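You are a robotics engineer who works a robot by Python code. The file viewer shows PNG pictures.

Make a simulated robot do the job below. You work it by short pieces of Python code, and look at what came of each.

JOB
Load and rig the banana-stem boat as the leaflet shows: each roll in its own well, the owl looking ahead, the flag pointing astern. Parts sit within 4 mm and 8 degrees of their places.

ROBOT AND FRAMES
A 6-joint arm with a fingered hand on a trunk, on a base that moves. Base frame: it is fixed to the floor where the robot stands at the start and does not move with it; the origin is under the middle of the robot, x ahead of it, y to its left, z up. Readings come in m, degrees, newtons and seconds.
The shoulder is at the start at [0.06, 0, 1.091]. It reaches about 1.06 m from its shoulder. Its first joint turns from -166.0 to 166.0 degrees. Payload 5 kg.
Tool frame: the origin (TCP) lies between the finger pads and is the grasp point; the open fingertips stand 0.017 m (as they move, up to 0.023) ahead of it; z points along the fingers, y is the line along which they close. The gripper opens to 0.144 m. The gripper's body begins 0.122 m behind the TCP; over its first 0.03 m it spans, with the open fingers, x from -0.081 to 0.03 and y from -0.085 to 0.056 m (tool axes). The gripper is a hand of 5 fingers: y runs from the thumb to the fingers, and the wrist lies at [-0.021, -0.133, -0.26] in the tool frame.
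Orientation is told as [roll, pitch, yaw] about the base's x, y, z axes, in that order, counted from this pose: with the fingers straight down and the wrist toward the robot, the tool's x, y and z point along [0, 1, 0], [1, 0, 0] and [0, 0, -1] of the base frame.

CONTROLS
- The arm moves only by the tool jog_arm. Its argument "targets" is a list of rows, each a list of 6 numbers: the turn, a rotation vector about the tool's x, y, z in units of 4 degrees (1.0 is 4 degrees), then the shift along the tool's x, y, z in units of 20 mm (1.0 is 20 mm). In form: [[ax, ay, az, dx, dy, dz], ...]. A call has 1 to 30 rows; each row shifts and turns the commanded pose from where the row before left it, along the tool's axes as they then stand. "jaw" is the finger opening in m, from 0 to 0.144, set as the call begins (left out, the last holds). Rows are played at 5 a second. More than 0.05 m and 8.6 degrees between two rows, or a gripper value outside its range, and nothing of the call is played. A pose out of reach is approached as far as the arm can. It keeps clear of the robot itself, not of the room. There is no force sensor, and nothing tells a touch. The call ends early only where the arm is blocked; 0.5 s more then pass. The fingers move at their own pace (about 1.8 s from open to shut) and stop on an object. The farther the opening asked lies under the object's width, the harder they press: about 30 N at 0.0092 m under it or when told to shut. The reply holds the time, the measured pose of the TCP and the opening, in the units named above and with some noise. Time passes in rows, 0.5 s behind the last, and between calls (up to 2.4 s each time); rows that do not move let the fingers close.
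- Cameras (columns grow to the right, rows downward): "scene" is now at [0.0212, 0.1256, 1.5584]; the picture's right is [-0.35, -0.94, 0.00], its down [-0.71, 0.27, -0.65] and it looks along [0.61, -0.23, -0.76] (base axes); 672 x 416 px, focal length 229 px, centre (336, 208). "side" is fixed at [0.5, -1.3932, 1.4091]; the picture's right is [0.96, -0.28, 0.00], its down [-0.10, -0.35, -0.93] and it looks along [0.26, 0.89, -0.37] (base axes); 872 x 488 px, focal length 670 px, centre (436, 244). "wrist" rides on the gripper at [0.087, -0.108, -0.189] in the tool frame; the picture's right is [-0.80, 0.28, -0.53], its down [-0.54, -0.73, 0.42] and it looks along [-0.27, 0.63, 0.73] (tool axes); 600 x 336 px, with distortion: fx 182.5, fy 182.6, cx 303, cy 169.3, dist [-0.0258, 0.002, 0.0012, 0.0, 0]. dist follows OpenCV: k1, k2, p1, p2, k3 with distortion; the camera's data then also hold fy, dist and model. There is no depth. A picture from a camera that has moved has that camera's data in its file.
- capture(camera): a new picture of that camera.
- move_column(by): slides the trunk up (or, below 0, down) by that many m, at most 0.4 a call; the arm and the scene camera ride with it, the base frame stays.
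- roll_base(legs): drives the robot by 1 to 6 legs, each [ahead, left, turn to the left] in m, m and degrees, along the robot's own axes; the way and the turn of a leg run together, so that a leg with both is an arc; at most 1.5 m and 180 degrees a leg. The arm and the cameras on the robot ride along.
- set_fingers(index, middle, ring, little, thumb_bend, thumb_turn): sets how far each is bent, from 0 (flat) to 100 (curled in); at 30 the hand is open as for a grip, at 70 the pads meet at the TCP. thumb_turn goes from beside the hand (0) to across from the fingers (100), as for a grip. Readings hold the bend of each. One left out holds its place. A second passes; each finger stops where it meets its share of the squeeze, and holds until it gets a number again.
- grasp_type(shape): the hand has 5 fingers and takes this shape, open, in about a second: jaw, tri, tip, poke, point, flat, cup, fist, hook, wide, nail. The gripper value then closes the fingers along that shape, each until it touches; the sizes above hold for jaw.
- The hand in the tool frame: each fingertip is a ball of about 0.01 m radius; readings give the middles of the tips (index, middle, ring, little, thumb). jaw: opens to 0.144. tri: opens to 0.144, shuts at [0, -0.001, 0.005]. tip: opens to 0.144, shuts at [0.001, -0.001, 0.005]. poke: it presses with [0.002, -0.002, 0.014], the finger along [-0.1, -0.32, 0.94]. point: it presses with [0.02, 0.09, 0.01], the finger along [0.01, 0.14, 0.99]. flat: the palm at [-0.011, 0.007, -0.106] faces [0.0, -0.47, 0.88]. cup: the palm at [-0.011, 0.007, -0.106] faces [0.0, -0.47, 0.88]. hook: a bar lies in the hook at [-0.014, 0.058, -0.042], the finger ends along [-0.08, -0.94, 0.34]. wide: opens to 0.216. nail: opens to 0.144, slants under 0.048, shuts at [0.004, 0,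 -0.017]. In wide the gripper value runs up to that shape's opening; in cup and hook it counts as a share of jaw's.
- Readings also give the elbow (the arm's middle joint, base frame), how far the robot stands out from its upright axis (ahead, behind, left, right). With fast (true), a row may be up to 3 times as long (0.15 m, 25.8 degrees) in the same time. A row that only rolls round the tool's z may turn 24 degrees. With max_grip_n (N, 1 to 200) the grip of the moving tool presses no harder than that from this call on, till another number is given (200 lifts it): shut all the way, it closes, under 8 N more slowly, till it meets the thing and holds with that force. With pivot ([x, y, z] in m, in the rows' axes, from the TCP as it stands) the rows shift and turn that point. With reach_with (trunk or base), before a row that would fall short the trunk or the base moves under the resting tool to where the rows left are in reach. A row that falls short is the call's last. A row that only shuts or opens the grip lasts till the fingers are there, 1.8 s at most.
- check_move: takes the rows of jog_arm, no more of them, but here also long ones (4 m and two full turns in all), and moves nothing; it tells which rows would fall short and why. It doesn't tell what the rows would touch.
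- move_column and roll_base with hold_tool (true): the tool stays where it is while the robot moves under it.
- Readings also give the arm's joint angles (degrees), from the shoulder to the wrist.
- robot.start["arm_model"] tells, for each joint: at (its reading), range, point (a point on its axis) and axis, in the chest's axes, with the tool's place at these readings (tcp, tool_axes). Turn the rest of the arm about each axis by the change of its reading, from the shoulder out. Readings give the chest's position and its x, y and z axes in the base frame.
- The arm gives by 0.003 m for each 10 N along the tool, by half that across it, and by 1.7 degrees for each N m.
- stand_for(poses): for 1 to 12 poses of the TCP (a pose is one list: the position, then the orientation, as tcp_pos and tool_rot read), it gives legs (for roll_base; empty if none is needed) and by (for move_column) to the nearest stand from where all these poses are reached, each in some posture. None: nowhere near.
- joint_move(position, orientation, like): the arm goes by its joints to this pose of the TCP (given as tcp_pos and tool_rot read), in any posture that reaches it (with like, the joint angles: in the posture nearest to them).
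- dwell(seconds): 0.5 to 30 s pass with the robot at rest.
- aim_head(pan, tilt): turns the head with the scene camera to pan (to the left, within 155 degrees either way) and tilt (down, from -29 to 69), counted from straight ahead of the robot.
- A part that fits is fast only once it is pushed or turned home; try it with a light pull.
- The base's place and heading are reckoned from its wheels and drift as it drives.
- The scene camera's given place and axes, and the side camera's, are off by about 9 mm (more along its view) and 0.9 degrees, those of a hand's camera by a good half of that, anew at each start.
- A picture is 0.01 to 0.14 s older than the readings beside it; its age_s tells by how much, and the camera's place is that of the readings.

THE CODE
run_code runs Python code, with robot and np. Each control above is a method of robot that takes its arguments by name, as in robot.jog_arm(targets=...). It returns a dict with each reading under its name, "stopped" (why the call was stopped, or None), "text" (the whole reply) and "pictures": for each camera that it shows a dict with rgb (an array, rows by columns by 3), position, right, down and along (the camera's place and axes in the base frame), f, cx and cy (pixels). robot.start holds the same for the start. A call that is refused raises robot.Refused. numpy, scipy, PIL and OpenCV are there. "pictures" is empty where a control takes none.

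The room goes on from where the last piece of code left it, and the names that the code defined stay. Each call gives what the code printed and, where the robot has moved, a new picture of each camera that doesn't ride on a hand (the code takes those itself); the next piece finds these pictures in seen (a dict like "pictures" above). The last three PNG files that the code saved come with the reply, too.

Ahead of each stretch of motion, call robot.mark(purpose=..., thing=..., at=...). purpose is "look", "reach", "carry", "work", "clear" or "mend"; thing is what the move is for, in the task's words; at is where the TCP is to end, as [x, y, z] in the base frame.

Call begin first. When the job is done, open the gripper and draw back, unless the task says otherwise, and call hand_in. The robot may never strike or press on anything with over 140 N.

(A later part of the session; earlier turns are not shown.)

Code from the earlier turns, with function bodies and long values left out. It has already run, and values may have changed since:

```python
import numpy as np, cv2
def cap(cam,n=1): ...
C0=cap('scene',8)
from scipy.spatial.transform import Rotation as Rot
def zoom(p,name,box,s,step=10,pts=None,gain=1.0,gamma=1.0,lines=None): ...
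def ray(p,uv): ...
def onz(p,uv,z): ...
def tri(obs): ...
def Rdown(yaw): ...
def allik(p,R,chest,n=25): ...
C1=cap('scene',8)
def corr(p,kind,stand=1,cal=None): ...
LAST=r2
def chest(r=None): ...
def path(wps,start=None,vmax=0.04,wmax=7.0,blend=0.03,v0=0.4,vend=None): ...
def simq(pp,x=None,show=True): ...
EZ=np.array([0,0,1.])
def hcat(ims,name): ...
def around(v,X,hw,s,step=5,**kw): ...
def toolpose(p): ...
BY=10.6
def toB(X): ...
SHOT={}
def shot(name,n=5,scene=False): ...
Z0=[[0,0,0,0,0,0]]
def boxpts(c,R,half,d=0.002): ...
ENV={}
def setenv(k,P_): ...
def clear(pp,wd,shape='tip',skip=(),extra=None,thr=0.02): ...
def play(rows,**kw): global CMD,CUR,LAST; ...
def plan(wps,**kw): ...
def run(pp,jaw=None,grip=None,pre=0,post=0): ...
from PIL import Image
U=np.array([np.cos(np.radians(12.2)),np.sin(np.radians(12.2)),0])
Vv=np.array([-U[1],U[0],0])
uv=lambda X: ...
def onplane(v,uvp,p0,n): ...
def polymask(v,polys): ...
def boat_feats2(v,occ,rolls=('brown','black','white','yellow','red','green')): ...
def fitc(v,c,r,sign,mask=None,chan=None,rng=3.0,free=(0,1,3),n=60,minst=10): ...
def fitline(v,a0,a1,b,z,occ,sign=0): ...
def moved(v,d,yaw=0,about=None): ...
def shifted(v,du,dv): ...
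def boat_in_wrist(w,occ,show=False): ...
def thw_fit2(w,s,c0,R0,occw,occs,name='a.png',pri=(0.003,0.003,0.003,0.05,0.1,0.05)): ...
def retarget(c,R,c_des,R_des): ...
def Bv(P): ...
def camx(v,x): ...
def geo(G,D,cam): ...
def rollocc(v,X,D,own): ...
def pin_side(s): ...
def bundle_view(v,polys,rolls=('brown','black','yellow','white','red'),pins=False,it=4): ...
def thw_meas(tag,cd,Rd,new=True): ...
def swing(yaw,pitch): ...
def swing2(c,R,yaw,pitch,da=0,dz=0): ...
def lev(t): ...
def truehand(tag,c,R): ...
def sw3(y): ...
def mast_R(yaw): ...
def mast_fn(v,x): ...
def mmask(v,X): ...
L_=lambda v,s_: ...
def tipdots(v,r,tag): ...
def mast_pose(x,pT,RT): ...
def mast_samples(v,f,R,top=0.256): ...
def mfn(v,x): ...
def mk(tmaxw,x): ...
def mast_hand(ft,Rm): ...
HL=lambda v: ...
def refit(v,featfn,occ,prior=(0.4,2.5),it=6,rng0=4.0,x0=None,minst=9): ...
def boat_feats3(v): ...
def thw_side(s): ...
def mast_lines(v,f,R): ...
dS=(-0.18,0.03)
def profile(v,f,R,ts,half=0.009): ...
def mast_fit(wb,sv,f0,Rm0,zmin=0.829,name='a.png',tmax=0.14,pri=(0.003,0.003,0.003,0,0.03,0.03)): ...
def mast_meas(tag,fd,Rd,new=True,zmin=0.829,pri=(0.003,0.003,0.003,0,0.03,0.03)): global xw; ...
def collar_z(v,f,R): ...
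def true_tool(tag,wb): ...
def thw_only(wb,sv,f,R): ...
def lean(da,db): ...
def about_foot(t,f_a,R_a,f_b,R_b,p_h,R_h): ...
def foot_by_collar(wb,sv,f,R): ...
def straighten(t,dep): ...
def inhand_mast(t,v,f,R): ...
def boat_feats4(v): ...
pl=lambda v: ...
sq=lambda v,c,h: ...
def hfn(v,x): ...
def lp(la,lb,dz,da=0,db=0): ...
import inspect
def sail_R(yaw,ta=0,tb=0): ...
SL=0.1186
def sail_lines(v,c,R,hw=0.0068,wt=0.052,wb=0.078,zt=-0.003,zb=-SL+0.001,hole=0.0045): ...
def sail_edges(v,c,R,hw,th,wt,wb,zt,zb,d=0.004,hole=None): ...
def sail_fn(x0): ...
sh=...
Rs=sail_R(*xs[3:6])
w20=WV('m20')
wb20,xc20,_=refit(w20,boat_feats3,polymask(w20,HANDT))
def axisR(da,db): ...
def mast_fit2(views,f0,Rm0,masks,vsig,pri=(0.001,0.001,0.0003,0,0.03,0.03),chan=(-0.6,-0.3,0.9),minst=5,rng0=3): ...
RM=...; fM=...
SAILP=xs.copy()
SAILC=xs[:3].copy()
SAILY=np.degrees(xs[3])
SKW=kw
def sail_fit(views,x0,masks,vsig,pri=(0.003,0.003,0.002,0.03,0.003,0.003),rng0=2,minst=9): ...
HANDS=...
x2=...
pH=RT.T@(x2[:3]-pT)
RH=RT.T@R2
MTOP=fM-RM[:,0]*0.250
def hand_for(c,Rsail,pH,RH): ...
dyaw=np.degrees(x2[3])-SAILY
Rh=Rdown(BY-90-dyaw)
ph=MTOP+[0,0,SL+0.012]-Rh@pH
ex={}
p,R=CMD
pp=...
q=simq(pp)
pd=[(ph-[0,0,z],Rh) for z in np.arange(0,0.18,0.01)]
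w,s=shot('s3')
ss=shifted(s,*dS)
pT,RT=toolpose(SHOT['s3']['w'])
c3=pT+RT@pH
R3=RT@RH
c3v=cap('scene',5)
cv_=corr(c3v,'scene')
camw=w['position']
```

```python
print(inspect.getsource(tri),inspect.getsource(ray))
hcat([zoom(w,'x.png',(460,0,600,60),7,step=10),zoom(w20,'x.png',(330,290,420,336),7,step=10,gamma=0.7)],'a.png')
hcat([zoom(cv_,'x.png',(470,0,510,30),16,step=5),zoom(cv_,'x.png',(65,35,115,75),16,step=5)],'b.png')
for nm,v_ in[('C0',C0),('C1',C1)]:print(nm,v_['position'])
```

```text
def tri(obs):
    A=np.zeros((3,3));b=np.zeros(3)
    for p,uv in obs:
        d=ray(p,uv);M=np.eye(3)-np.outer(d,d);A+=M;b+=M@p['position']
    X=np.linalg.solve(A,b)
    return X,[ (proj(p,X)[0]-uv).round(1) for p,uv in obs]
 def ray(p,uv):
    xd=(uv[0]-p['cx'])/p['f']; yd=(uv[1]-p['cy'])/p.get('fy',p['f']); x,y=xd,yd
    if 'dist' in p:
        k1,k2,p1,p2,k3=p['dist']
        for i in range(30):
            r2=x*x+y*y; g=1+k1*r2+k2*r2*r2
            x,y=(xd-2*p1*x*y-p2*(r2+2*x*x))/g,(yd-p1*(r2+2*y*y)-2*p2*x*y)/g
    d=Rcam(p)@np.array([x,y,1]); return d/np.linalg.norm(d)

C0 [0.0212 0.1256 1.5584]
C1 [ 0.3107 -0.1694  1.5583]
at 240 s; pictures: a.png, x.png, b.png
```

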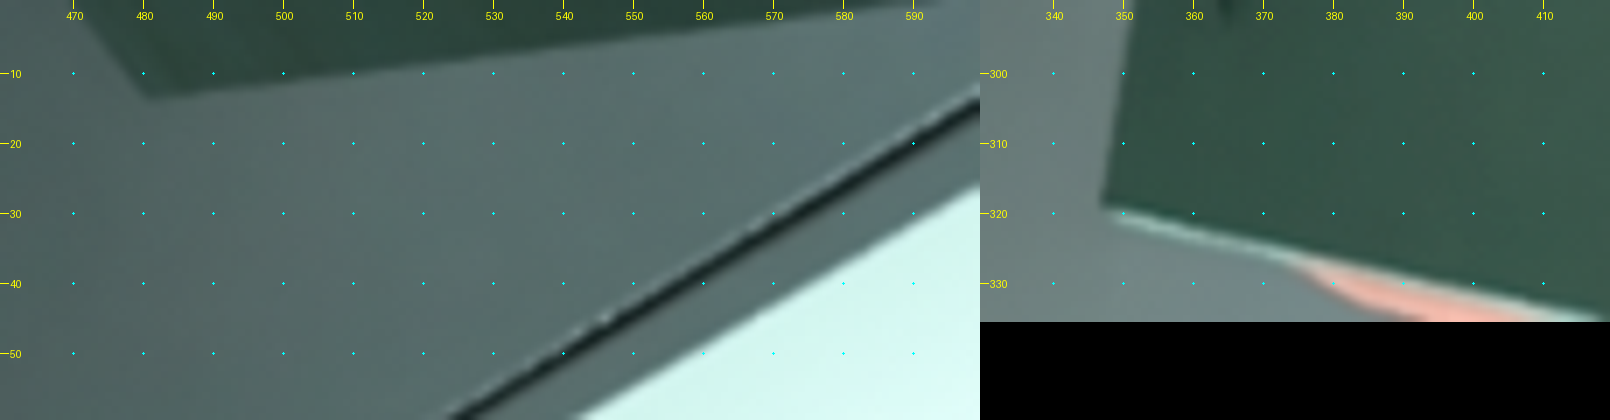

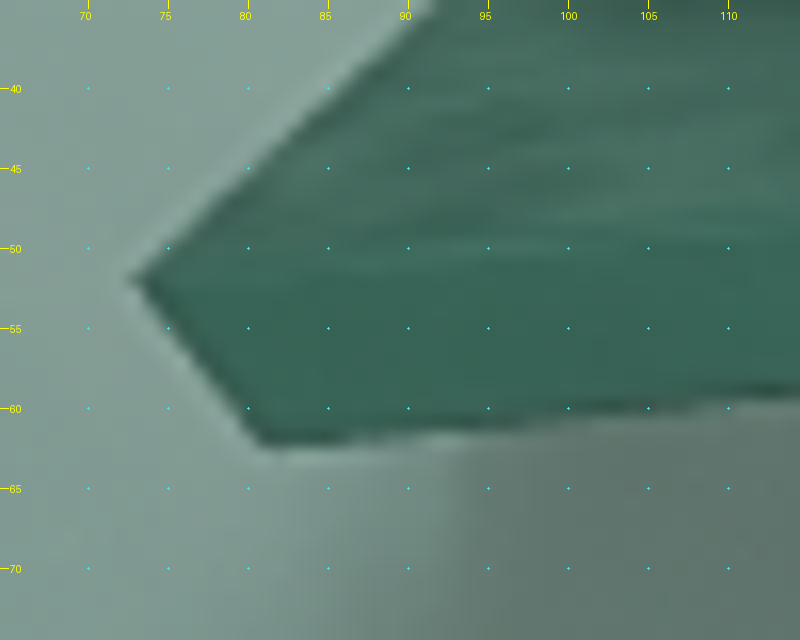

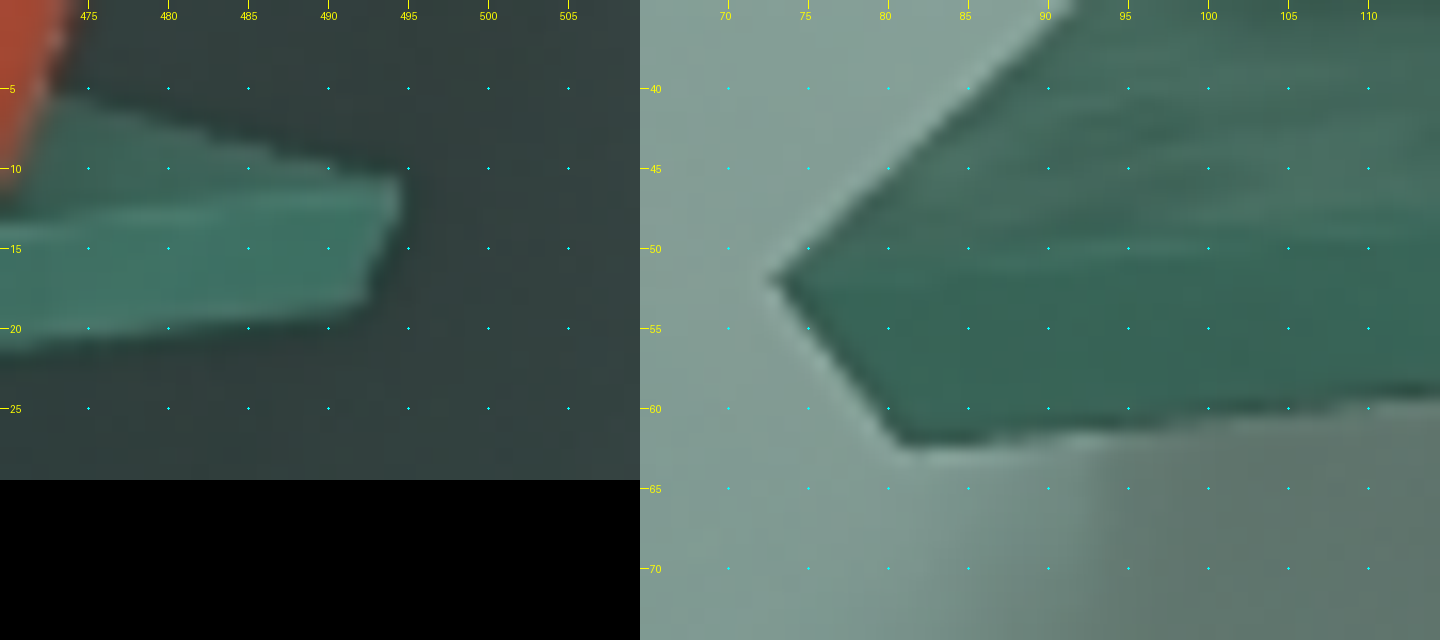

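```python
for obs in ([(cv_,(492.3,18.8)),(wb20,(346.8,319))],[(cv_,(492.3,18.8)),(w,(485,13.2))],[(cv_,(492.3,18.8)),(wb20,(346.8,319)),(w,(485,13.2))],[(cv_,(494.6,10.6)),(w,(480.5,13.8))]):
    X,e=tri(obs);print(uv(X),e)
# the front bottom edge from the scene picture: the plane through it, cut at heights
for z in(1.37,1.38,1.39,1.40,1.41,1.42,1.43):
    a=onz(cv_,(81,62.3),z);b=onz(cv_,(492.3,18.8),z);print(z,uv(a),uv(b))
# edge seen by wrist now
for z in (1.38,1.39,1.40,1.41): print(z,uv(onz(w,(485,13.2),z)),uv(onz(w,(590,0.8),z)))
for z in (1.38,1.39,1.40,1.41): print(z,uv(onz(wb20,(346.8,319),z)),uv(onz(wb20,(415,334.3),z)))
for i in range(14,20):
    p_,R_=pp[i];print(i,p_.round(4),uv(p_+R_@[0.087,-0.108,-0.189]),uv(p_+R_@[-0.021,-0.133,-0.26]))
```

```text
[ 0.8677 -0.9332  1.4211] [array([-0.4, -0.4]), array([-0.4,  0.3])]
[ 0.8616 -0.9272  1.4241] [array([ 0.2, -1.2]), array([-1.4,  1.7])]
[ 0.8651 -0.9314  1.4232] [array([ 0.2, -1.1]), array([0.2, 1.5]), array([-3.6,  0.7])]
[ 0.868  -0.9348  1.4301] [array([-0.6,  3.6]), array([ 4.1, -5. ])]
1.37 [1.0581 0.1083 1.37  ] [ 1.0774 -1.1775  1.37  ]
1.38 [1.0173 0.0906 1.38  ] [ 1.0356 -1.1291  1.38  ]
1.39 [0.9764 0.0728 1.39  ] [ 0.9937 -1.0808  1.39  ]
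1.4 [0.9355 0.055  1.4   ] [ 0.9519 -1.0325  1.4   ]
1.41 [0.8947 0.0372 1.41  ] [ 0.91   -0.9842  1.41  ]
1.42 [0.8538 0.0194 1.42  ] [ 0.8681 -0.9359  1.42  ]
1.43 [0.8129 0.0017 1.43  ] [ 0.8263 -0.8875  1.43  ]
1.38 [ 0.9075 -0.5258  1.38  ] [ 0.9074 -0.4561  1.38  ]
1.39 [ 0.8978 -0.612   1.39  ] [ 0.8977 -0.4912  1.39  ]
1.4 [ 0.8881 -0.6982  1.4   ] [ 0.8879 -0.5263  1.4   ]
1.41 [ 0.8784 -0.7845  1.41  ] [ 0.8781 -0.5614  1.41  ]
1.38 [ 0.8608 -0.8844  1.38  ] [ 0.8608 -0.6584  1.38  ]
1.39 [ 0.8627 -0.8958  1.39  ] [ 0.8628 -0.6653  1.39  ]
1.4 [ 0.8646 -0.9073  1.4   ] [ 0.8647 -0.6721  1.4   ]
1.41 [ 0.8666 -0.9187  1.41  ] [ 0.8666 -0.6789  1.41  ]
14 [ 0.93   -0.294   1.1754] [ 0.8819 -0.3497  1.3644] [ 0.7732 -0.3712  1.4354]
15 [ 0.9479 -0.3197  1.1753] [ 0.9062 -0.3825  1.3643] [ 0.7959 -0.3939  1.4353]
16 [ 0.96   -0.3372  1.1741] [ 0.924  -0.406   1.3631] [ 0.8132 -0.409   1.4341]
17 [ 0.9747 -0.3588  1.1695] [ 0.9399 -0.4331  1.3585] [ 0.8291 -0.4307  1.4295]
18 [ 0.982  -0.3697  1.1644] [ 0.9486 -0.4474  1.3534] [ 0.8379 -0.4416  1.4244]
19 [ 0.986  -0.3757  1.1617] [ 0.9533 -0.4552  1.3507] [ 0.8427 -0.4475  1.4217]
at 240 s; pictures: none, as the robot has not moved
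```

```python
import json
print(json.dumps(robot.start['arm_model'])[:1500])
print([uv(onz(cv_,p_,0.79)).round(3) for p_ in[(226,280),(301,260),(279,183),(222,196)]])
# brackets
print(uv(onplane(cv_,(397,36),U*1.23,U)),uv(onplane(cv_,(169,63),U*1.23,U)),uv(onplane(ss,(523,25),U*1.23,U)))
# did anything on the shelf move?
a=corr(SHOT['br_fallen']['c'],'scene')['rgb'];b=cv_['rgb']
Image.fromarray(np.vstack([a[:70,60:520],b[:70,60:520]]).astype(np.uint8)).resize((1840,560),Image.BICUBIC).save('a.png')
```

```text
{"at": [36.58, -5.22, 0.0, 126.07, 28.98, 40.01, -74.98], "range": [[-164.0, 164.0], [-84.0, 118.0], [0.0, 0.0], [2.0, 147.0], [-164.0, 164.0], [-164.0, 164.0], [-172.0, 172.0]], "point": [[0.0596, 0.0001, -0.1714], [0.0595, 0.0001, 0.0003], [0.0517, 0.0059, 0.1059], [0.0648, -0.0039, 0.3561], [0.1715, -0.083, 0.3224], [0.3638, -0.2258, 0.1795], [0.406, -0.2258, 0.1236]], "axis": [[0.0004, -0.0001, -1.0], [0.5959, 0.8031, 0.0002], [0.0, 0.0, 0.0], [0.5959, 0.8031, 0.0002], [0.6897, -0.5116, -0.5124], [0.969, 0.2242, 0.1041], [0.6021, -0.0003, -0.7985]], "slides": [false, false, false, false, false, false, false], "tcp": [0.4973, -0.2045, -0.0807], "tool_axes": [[0.0002, 1.0, -0.0002], [1.0, -0.0002, 0.0003], [0.0003, -0.0002, -1.0]]}
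[array([0.704, 0.002, 0.79 ]), array([ 0.685, -0.263,  0.79 ]), array([ 1.123, -0.273,  0.79 ]), array([ 1.13 , -0.008,  0.79 ])]
[ 1.23   -0.873   1.3082] [ 1.23   -0.0353  1.3024] [ 1.23   -0.0365  1.3102]
at 240 s; pictures: a.png
```

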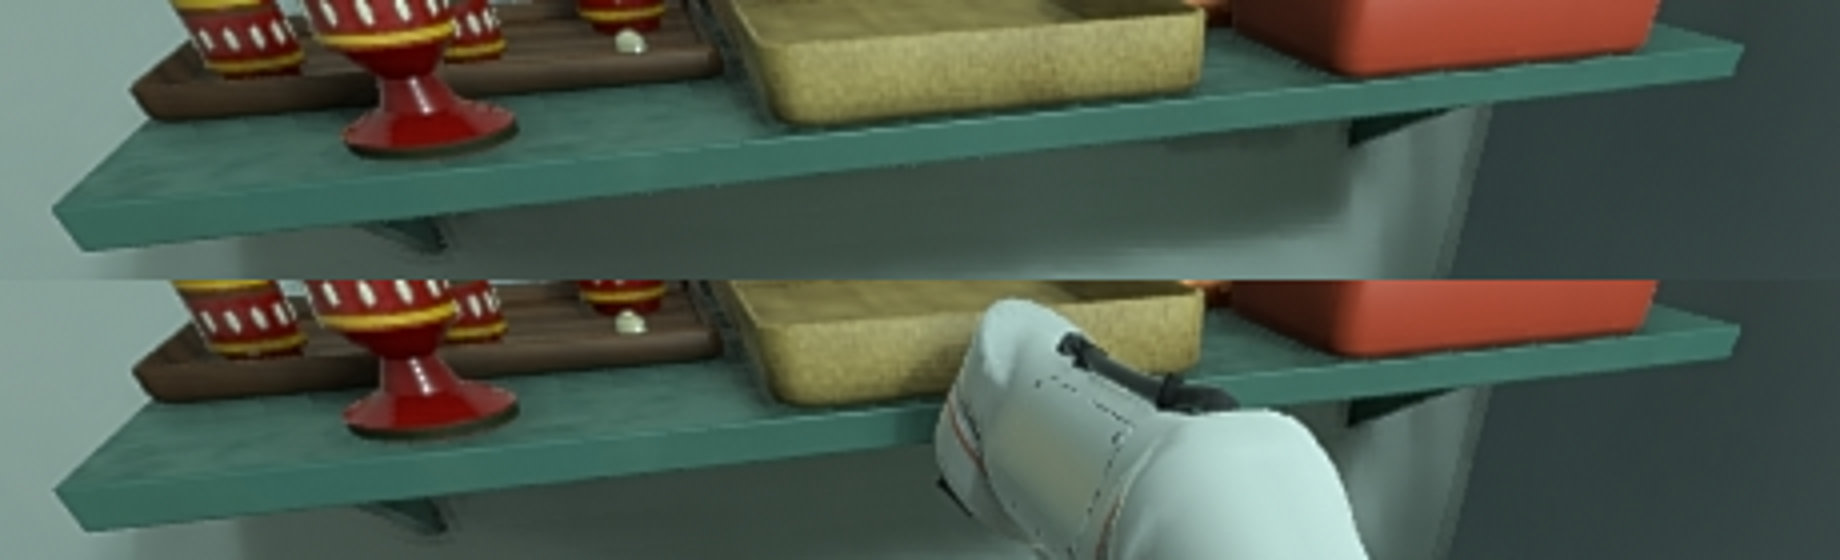

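```python
UV=lambda u,v,z:U*u+Vv*v+EZ*z
RU=np.c_[U,Vv,EZ]
P_=[boxpts(UV(1.043,-0.455,1.51),RU,(0.187,0.49,0.092),0.008)]
for v_ in(-0.036,-0.873):
    for t in np.linspace(0,1,40):
        for z in np.arange(1.42-0.12*t,1.425,0.008):
            for dv in(-0.012,0.012):P_.append(UV(0.92+0.31*t,v_+dv,z)[None])
setenv('shelf',np.vstack(P_))
ARM={'wristbig':(-0.021,-0.133,-0.26,0.085)}
# sail in the hand now
def sail_fitL(views,x0,masks,vsig,pri,rng0=2,minst=9):
    return sail_fit(views,x0,masks,vsig,pri,rng0,minst)
def sailx(c,R):
    yaw=np.arctan2(R[1,0],R[0,0]);rv=Rot.from_matrix(R@Rot.from_euler('z',-yaw).as_matrix()).as_rotvec()
    return np.r_[c,yaw+rv[2],rv[:2],SAILP[6:]]
x3,sh3=sail_fit([w,ss],sailx(c3,R3),[polymask(w,HANDS),lambda v,X:X[:,2]<1.155],[0.0001,0.003],pri=(0.002,0.002,0.002,0.03,0.02,0.02),rng0=2.5)
R3=sail_R(*x3[3:6]);print('in tool',RT.T@(x3[:3]-pT)*1000,np.degrees(x3[3:6]),'was',pH*1000,np.degrees(Rot.from_matrix(RH.T@RT.T@R3).as_rotvec()))
hcat([around(ss,x3[:3]-[0,0,0.115],22,20,step=10,lines=sail_lines(ss,x3[:3]+sh3[1],R3,**SKW)),around(ss,SAILC-[0,0,0.10],16,28,step=5,gamma=0.7,lines=sail_lines(ss,SAILC+sh[1],Rs,**SKW)[:12])],'c.png')
def leanback(R,th): return R@Rot.from_rotvec([0,np.radians(th),0]).as_matrix()
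Rh=Rdown(-68.5);print(leanback(Rh,25)[:,2]@U)
ftc=np.array(LAST['fingertips'])
for (u_,v_) in[(0.755,-0.37),(0.76,-0.34),(0.76,-0.40),(0.75,-0.45)]:
    pq=UV(u_,v_,0.894);print(u_,v_)
    pp_=path([(pq,leanback(Rh,25))],start=(pq,Rh))
    q0=allik(pq,Rh,chest());print([o[0].round(0) for o in q0])
    simq(pp_,np.array([0,10,130,-60,50,70.]));print(clear([(pq,Rh)],ftc,'tri',skip=('sail','table'),extra={**ex,**ARM},thr=0.05))
Rt=leanback(Rh,25)
pd=[(MTOP+[0,0,SL+0.002-z],Rt) for z in np.arange(0,0.18,0.01)]
simq(pd,np.array([9,15,80,-62,89,52.]));print(clear(pd,ftc,'tri',skip=('sail','mast'),extra=ARM,thr=0.09))
```

```text
fit [ 0.9593 -0.3394  1.1829 -1.2703  0.0035 -0.0105  0.007   0.0011  0.0513  0.079  -0.0024 -0.1165] sd [0.0003 0.0006 0.0008 0.0039 0.0032 0.0023] n [95, 91] res 0.15 view shifts [[-0.0, 0.0, 0.0], [1.8, 1.0, 1.2]]
in tool [-1.0275 -0.5324 -5.953 ] [-72.784    0.2017  -0.6021] was [-1.5365 -0.1791 -4.2967] [-0.1299 -0.8929  1.3474]
0.4170632474567175
0.755 -0.37
[array([-17.,  13., 124., -64.,  68., 108.]), array([-17.,  13., 124., 153., -68., -35.])]
rows 6 q end [-19.   3. 144. -86.  50. 155.] min [-19.   3. 127. -86.  50. 113.] max [-17.  11. 144. -65.  65. 155.] err 0.0 sv 8.4 step 10.2
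{'boat': (29.2, 's4', 0)}
0.76 -0.34
[array([-20.,  14., 122., -63.,  70., 109.]), array([-20.,  14., 122., 156., -70., -32.])]
rows 6 q end [-24.   5. 141. -83.  53. 155.] min [-24.   5. 124. -83.  53. 114.] max [-21.  13. 141. -64.  67. 155.] err 0.0 sv 9.1 step 10.0
{'boat': (44.6, 's8', 0)}
0.76 -0.4
[array([-13.,  12., 125., 151., -65., -38.]), array([-13.,  12., 125., -65.,  65., 107.])]
rows 6 q end [-13.   3. 144. -89.  46. 155.] min [-13.   3. 127. -89.  46. 112.] max [-13.  11. 144. -66.  62. 155.] err 0.0 sv 7.7 step 10.4
{'boat': (11.9, 's4', 0), 'in_white': (47.1, 's4', 0)}
0.75 -0.45
[array([ -6.,  10., 128., -66.,  60., 105.]), array([ -6.,  10., 128., 146., -60., -42.])]
rows 6 q end [ -4.   0. 147. -94.  40. 156.] min [ -6.   0. 130. -94.  40. 110.] max [ -4.   8. 147. -68.  57. 156.] err 0.1 sv 6.6 step 10.7
{'boat': (0.3, 's4', 0), 'in_white': (15.4, 's4', 0)}
rows 18 q end [ 13.   9. 119. -69.  33. 116.] min [ 13.  -1. 105. -69.  33.  81.] max [ 13.   9. 119. -50.  52. 116.] err 0.0 sv 6.1 step 2.7
{'shelf': (28.1, 'cam', 0)}
at 240 s; pictures: c.png
```

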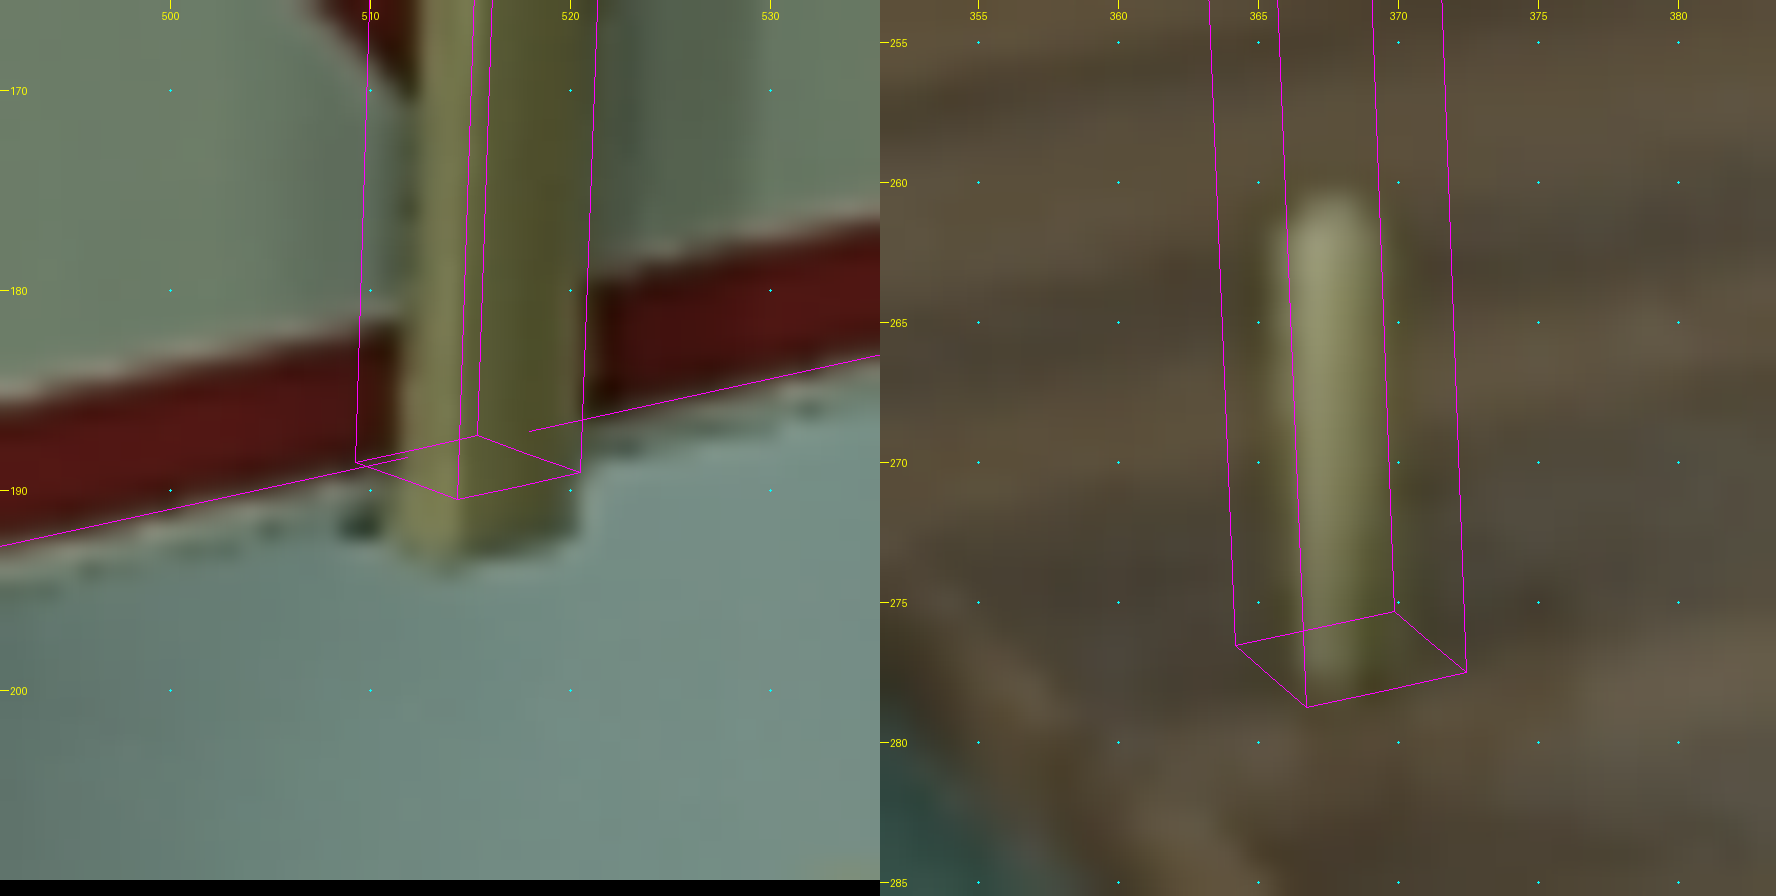

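```python
SL=0.1195
p,R=CMD;Rk=Rdown(-63.0)
pset=UV(0.762,-0.345,0.8937)
for k in ex:
    if k in('s0','s1','s3','s4'):ex[k]=(*ex[k][:2],ex[k][2]-0.003,0.003)
pp=plan([(p-U*0.08+Vv*0.05+[0,0,-0.012],Rk),(pset+[0,0,0.07],Rk),(pset+[0,0,0.003],Rk),(pset,Rk)],vmax=0.035,blend=0.05,v0=0.25,vend=0.06)
simq(pp);print(len(pp),clear(pp[1:],ftc,'tri',skip=('sail',),extra={**ex},thr=0.04))
print(np.array([x[0] for x in pp])[-5:])
robot.mark(purpose='mend',thing='sail',at=pset.tolist())
r=run(pp)
w,s=shot('s4');ss=shifted(s,*dS)
pT,RT=toolpose(SHOT['s4']['w']);c4=pT+RT@pH;R4=RT@RH
hcat([around(w,c4-[0,0,0.05],50,9,step=10,gamma=0.8,lines=sail_lines(w,c4,R4,**SKW)),around(ss,c4-[0,0,0.06],55,9,step=10,lines=sail_lines(ss,c4,R4,**SKW))],'c.png')
```

```text
rows 15 q end [-19.  13. 124. -64.  66. 107.] min [-19.  -3.  88. -64.  66.  52.] max [  4.  13. 124. -61.  87. 107.] err 0.1 sv 10.3 step 5.7
15 {'boat': (31.2, 's4', 9), 'table': (-5.0, 's2', 13), 'shelf': (23.0, 'wrist', 0)}
[[ 0.819  -0.1791  0.9533]
 [ 0.8177 -0.1762  0.9275]
 [ 0.8177 -0.1762  0.9124]
 [ 0.8177 -0.1762  0.9054]
 [ 0.8177 -0.1762  0.8937]]
t 243.6 cmd [ 0.8177 -0.1762  0.8937] pic-cmd [-1.5 -1.6  1.7] read-cmd [-0.8 -0.6  1.2] drot [-0.21 -0.02  0.07] w 0.008 stopped None q [-19.3  12.3 124.6 -64.4  66.1 107. ] chest z 1.0907
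at 244 s; pictures: scene, side, c.png
```

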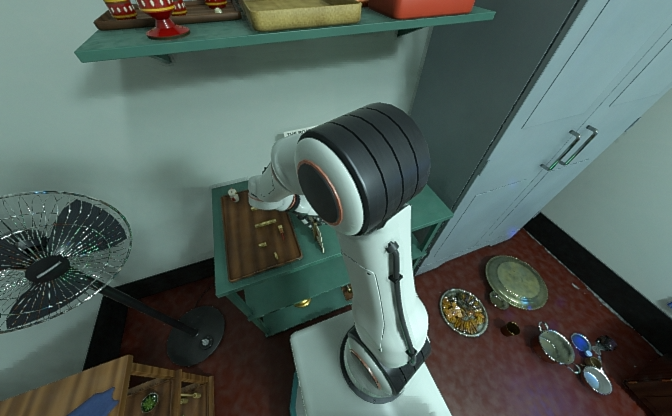

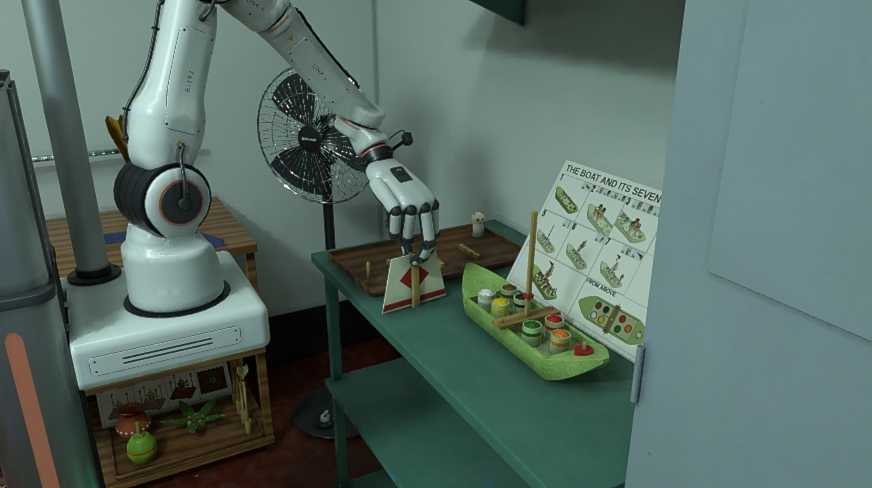

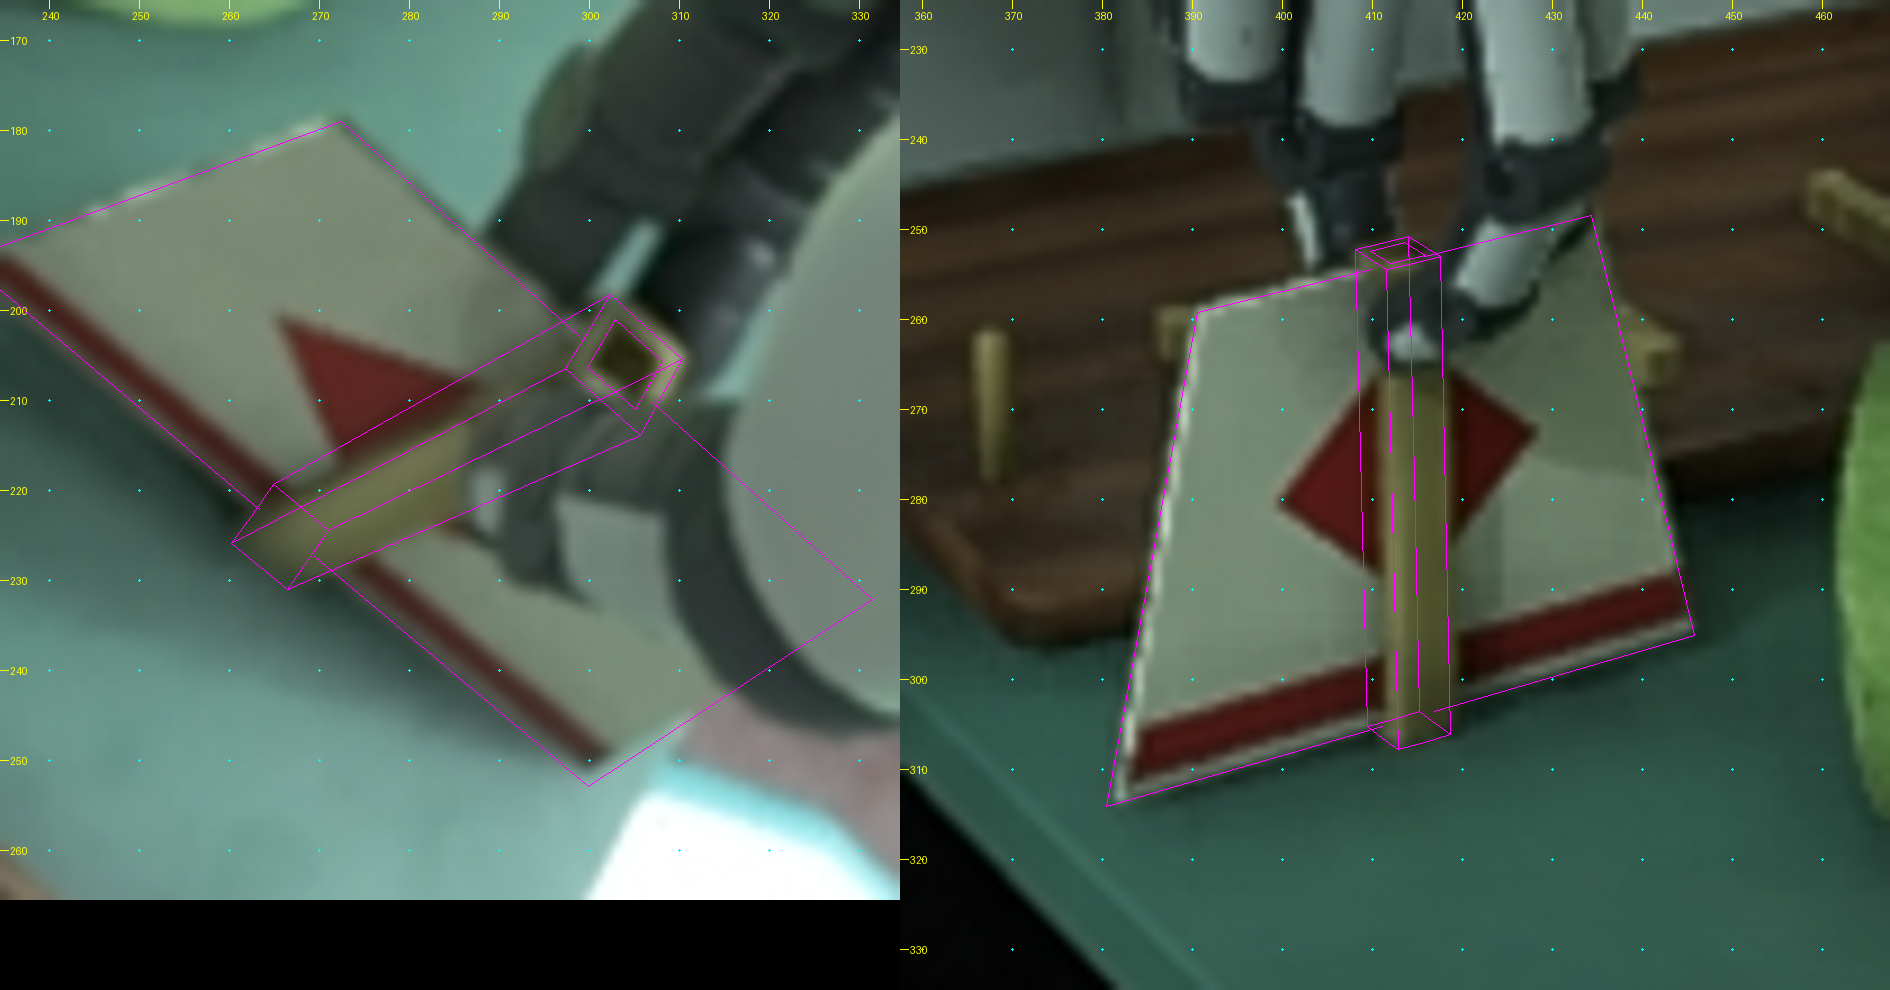

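```python
r=play(Z0*3,jaw=0.024)
w,s=shot('s5');ss=shifted(s,*dS);print(LAST['fingertips'])
pT,RT=toolpose(SHOT['s5']['w'])
HANDO=[[(288,190),(292,170),(305,160),(330,120),(600,120),(600,336),(340,270),(312,246),(296,242),(286,238),(281,228),(282,217),(291,212),(301,212),(312,215),(314,207),(304,202),(302,196),(295,198)]]
x5,sh5=sail_fit([w,ss],sailx(c4,R4),[polymask(w,HANDO),lambda v,X:X[:,2]<0.875],[0.0001,0.002],pri=(0.002,0.002,0.0007,0.05,0.02,0.02),rng0=2.5)
R5=sail_R(*x5[3:6]);print('in tool',RT.T@(x5[:3]-pT)*1000,np.degrees(x5[3:6]))
hcat([around(w,c4-[0,0,0.05],50,9,step=10,gamma=0.8,lines=sail_lines(w,x5[:3],R5,**SKW)),around(ss,c4-[0,0,0.06],55,9,step=10,lines=sail_lines(ss,x5[:3]+sh5[1],R5,**SKW))],'c.png')
```

```text
t 245.5 cmd [ 0.8177 -0.1762  0.8937] pic-cmd [-1.4 -0.7  0.2] read-cmd [-1.1 -0.  -0.2] drot [-0.18  0.05  0.03] w 0.0234 stopped None q [-19.3  12.4 124.7 -64.3  66.  107.1] chest z 1.0906
[[0.0128, 0.0218, 0.0063], [-0.0119, 0.0218, 0.0057], [-0.0347, -0.0099, -0.0784], [-0.0523, -0.0106, -0.0887], [-0.0002, -0.0238, 0.004]]
  fit [ 0.817  -0.1775  0.8997 -1.277  -0.0159 -0.0024  0.007   0.0011  0.0513  0.079  -0.0024 -0.1165] sd [0.0003 0.0005 0.0005 0.0026 0.0034 0.0026] n [78, 103] res 0.15 view shifts [[0.0, -0.0, -0.0], [-0.2, 1.4, 1.7]]
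in tool [ 0.3552  0.843  -5.852 ] [-73.1683  -0.9117  -0.1355]
at 246 s; pictures: scene, side, c.png
```

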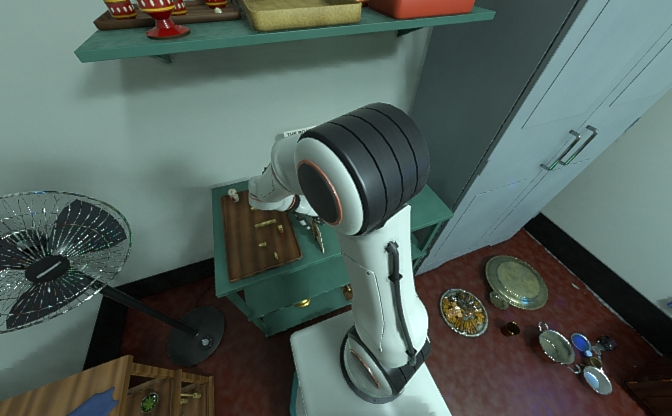

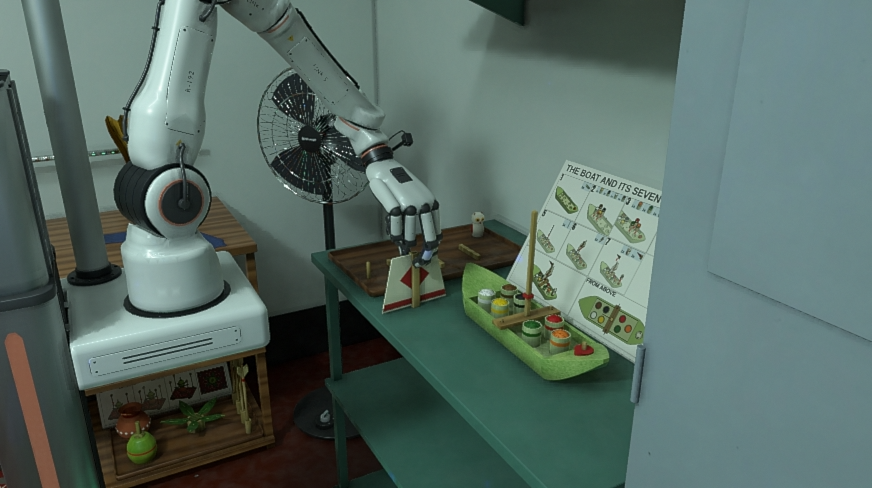

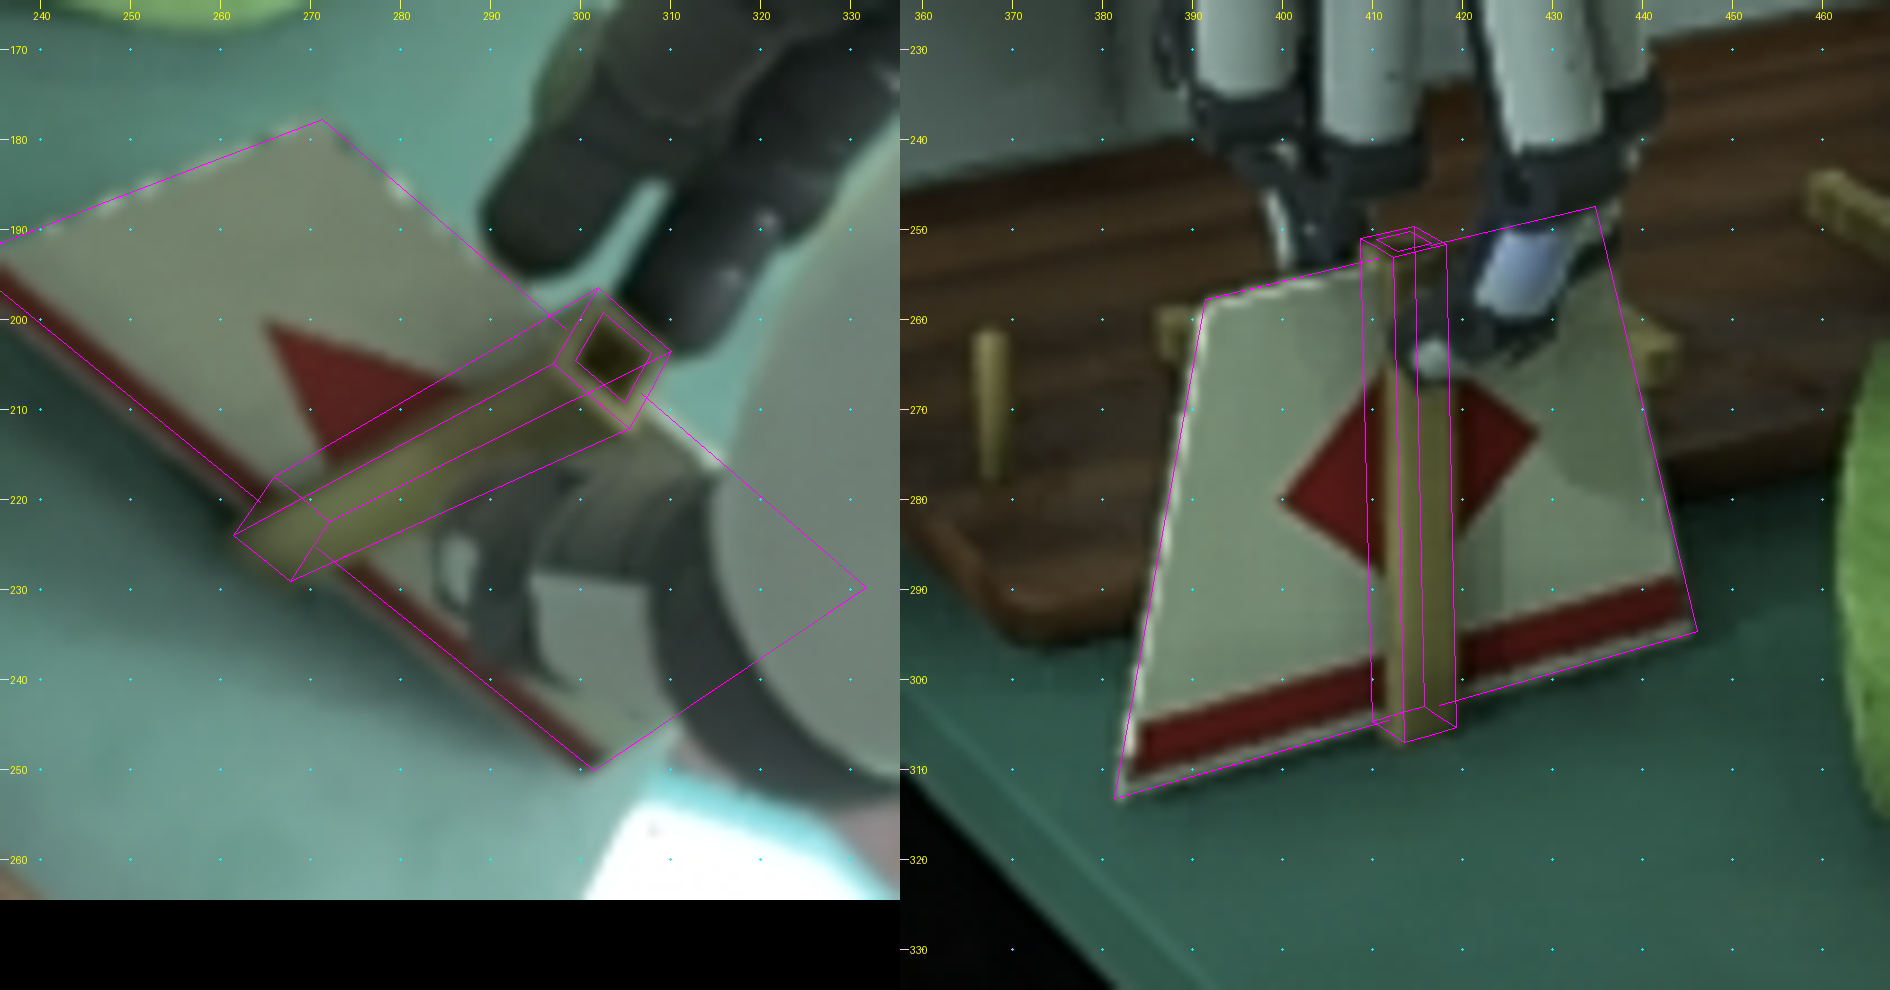

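```python
p,R=CMD
tipc=np.array([-0.0003,0,0.005]);g0=p+R@tipc
g1=p+R@[0.0003,0.0012,0.005]+[0,0,-0.008]
TH_=25;n=8;pp=[]
for t in (1-np.cos(np.linspace(0,np.pi,n+1)[1:]))/2:
    Rr=leanback(R,TH_*t);pp.append((g0+(g1-g0)*t-Rr@tipc,Rr))
simq(pp);print(clear(pp,np.array(LAST['fingertips']),'tri',skip=('sail',),extra=ARM,thr=0.05))
r=run(pp,jaw=0.028)
w,s=shot('s6');ss=shifted(s,*dS);print(LAST['fingertips'])
pT,RT=toolpose(SHOT['s6']['w'])
xv=x5.copy();xv[4:6]=0
x6,sh6=sail_fit([w,ss],xv,[polymask(w,HANDO),lambda v,X:X[:,2]<0.865],[0.0001,0.002],pri=(0.003,0.003,0.001,0.05,0.004,0.004),rng0=3)
R6=sail_R(*x6[3:6]);gp=x6[:3]-R6[:,2]*((x6[:3]-(pT+RT@tipc))@R6[:,2])
print('axis at tips, in tool',RT.T@(gp-pT)*1000,'depth',x6[2]-gp[2],np.degrees(x6[3:6]))
hcat([around(w,c4-[0,0,0.04],55,9,step=10,gamma=0.8,lines=sail_lines(w,x6[:3],R6,**SKW)),around(ss,c4-[0,0,0.04],55,9,step=10,lines=sail_lines(ss,x6[:3]+sh6[1],R6,**SKW))],'c.png')
```

```text
rows 8 q end [-20.   4. 144. -90.  47. 158.] min [-20.   4. 125. -90.  47. 109.] max [-19.  12. 144. -65.  65. 158.] err 0.0 sv 7.8 step 10.1
{}
t 247.8 cmd [ 0.8169 -0.1779  0.8854] pic-cmd [-2.3 -0.6  1.4] read-cmd [-1.1  0.9  1.1] drot [-0.07  0.03  0.04] w 0.0262 stopped None q [-20.5   3.9 144.2 -89.6  46.7 157.5] chest z 1.0906
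[[0.013, 0.0238, 0.0048], [-0.0129, 0.0242, 0.0055], [-0.0344, -0.0101, -0.0779], [-0.0512, -0.0118, -0.088], [0.0, -0.0246, 0.0036]]
  fit [ 0.817  -0.1778  0.9001 -1.2739  0.0016  0.0032  0.007   0.0011  0.0513  0.079  -0.0024 -0.1165] sd [0.0004 0.0004 0.0007 0.005  0.0026 0.0028] n [43, 93] res 0.1 view shifts [[-0.0, -0.0, 0.0], [0.2, 0.5, 1.0]]
axis at tips, in tool [0.2335 0.3841 5.251 ] depth 0.017926841857573428 [-72.9879   0.0902   0.1854]
at 248 s; pictures: scene, side, c.png
```

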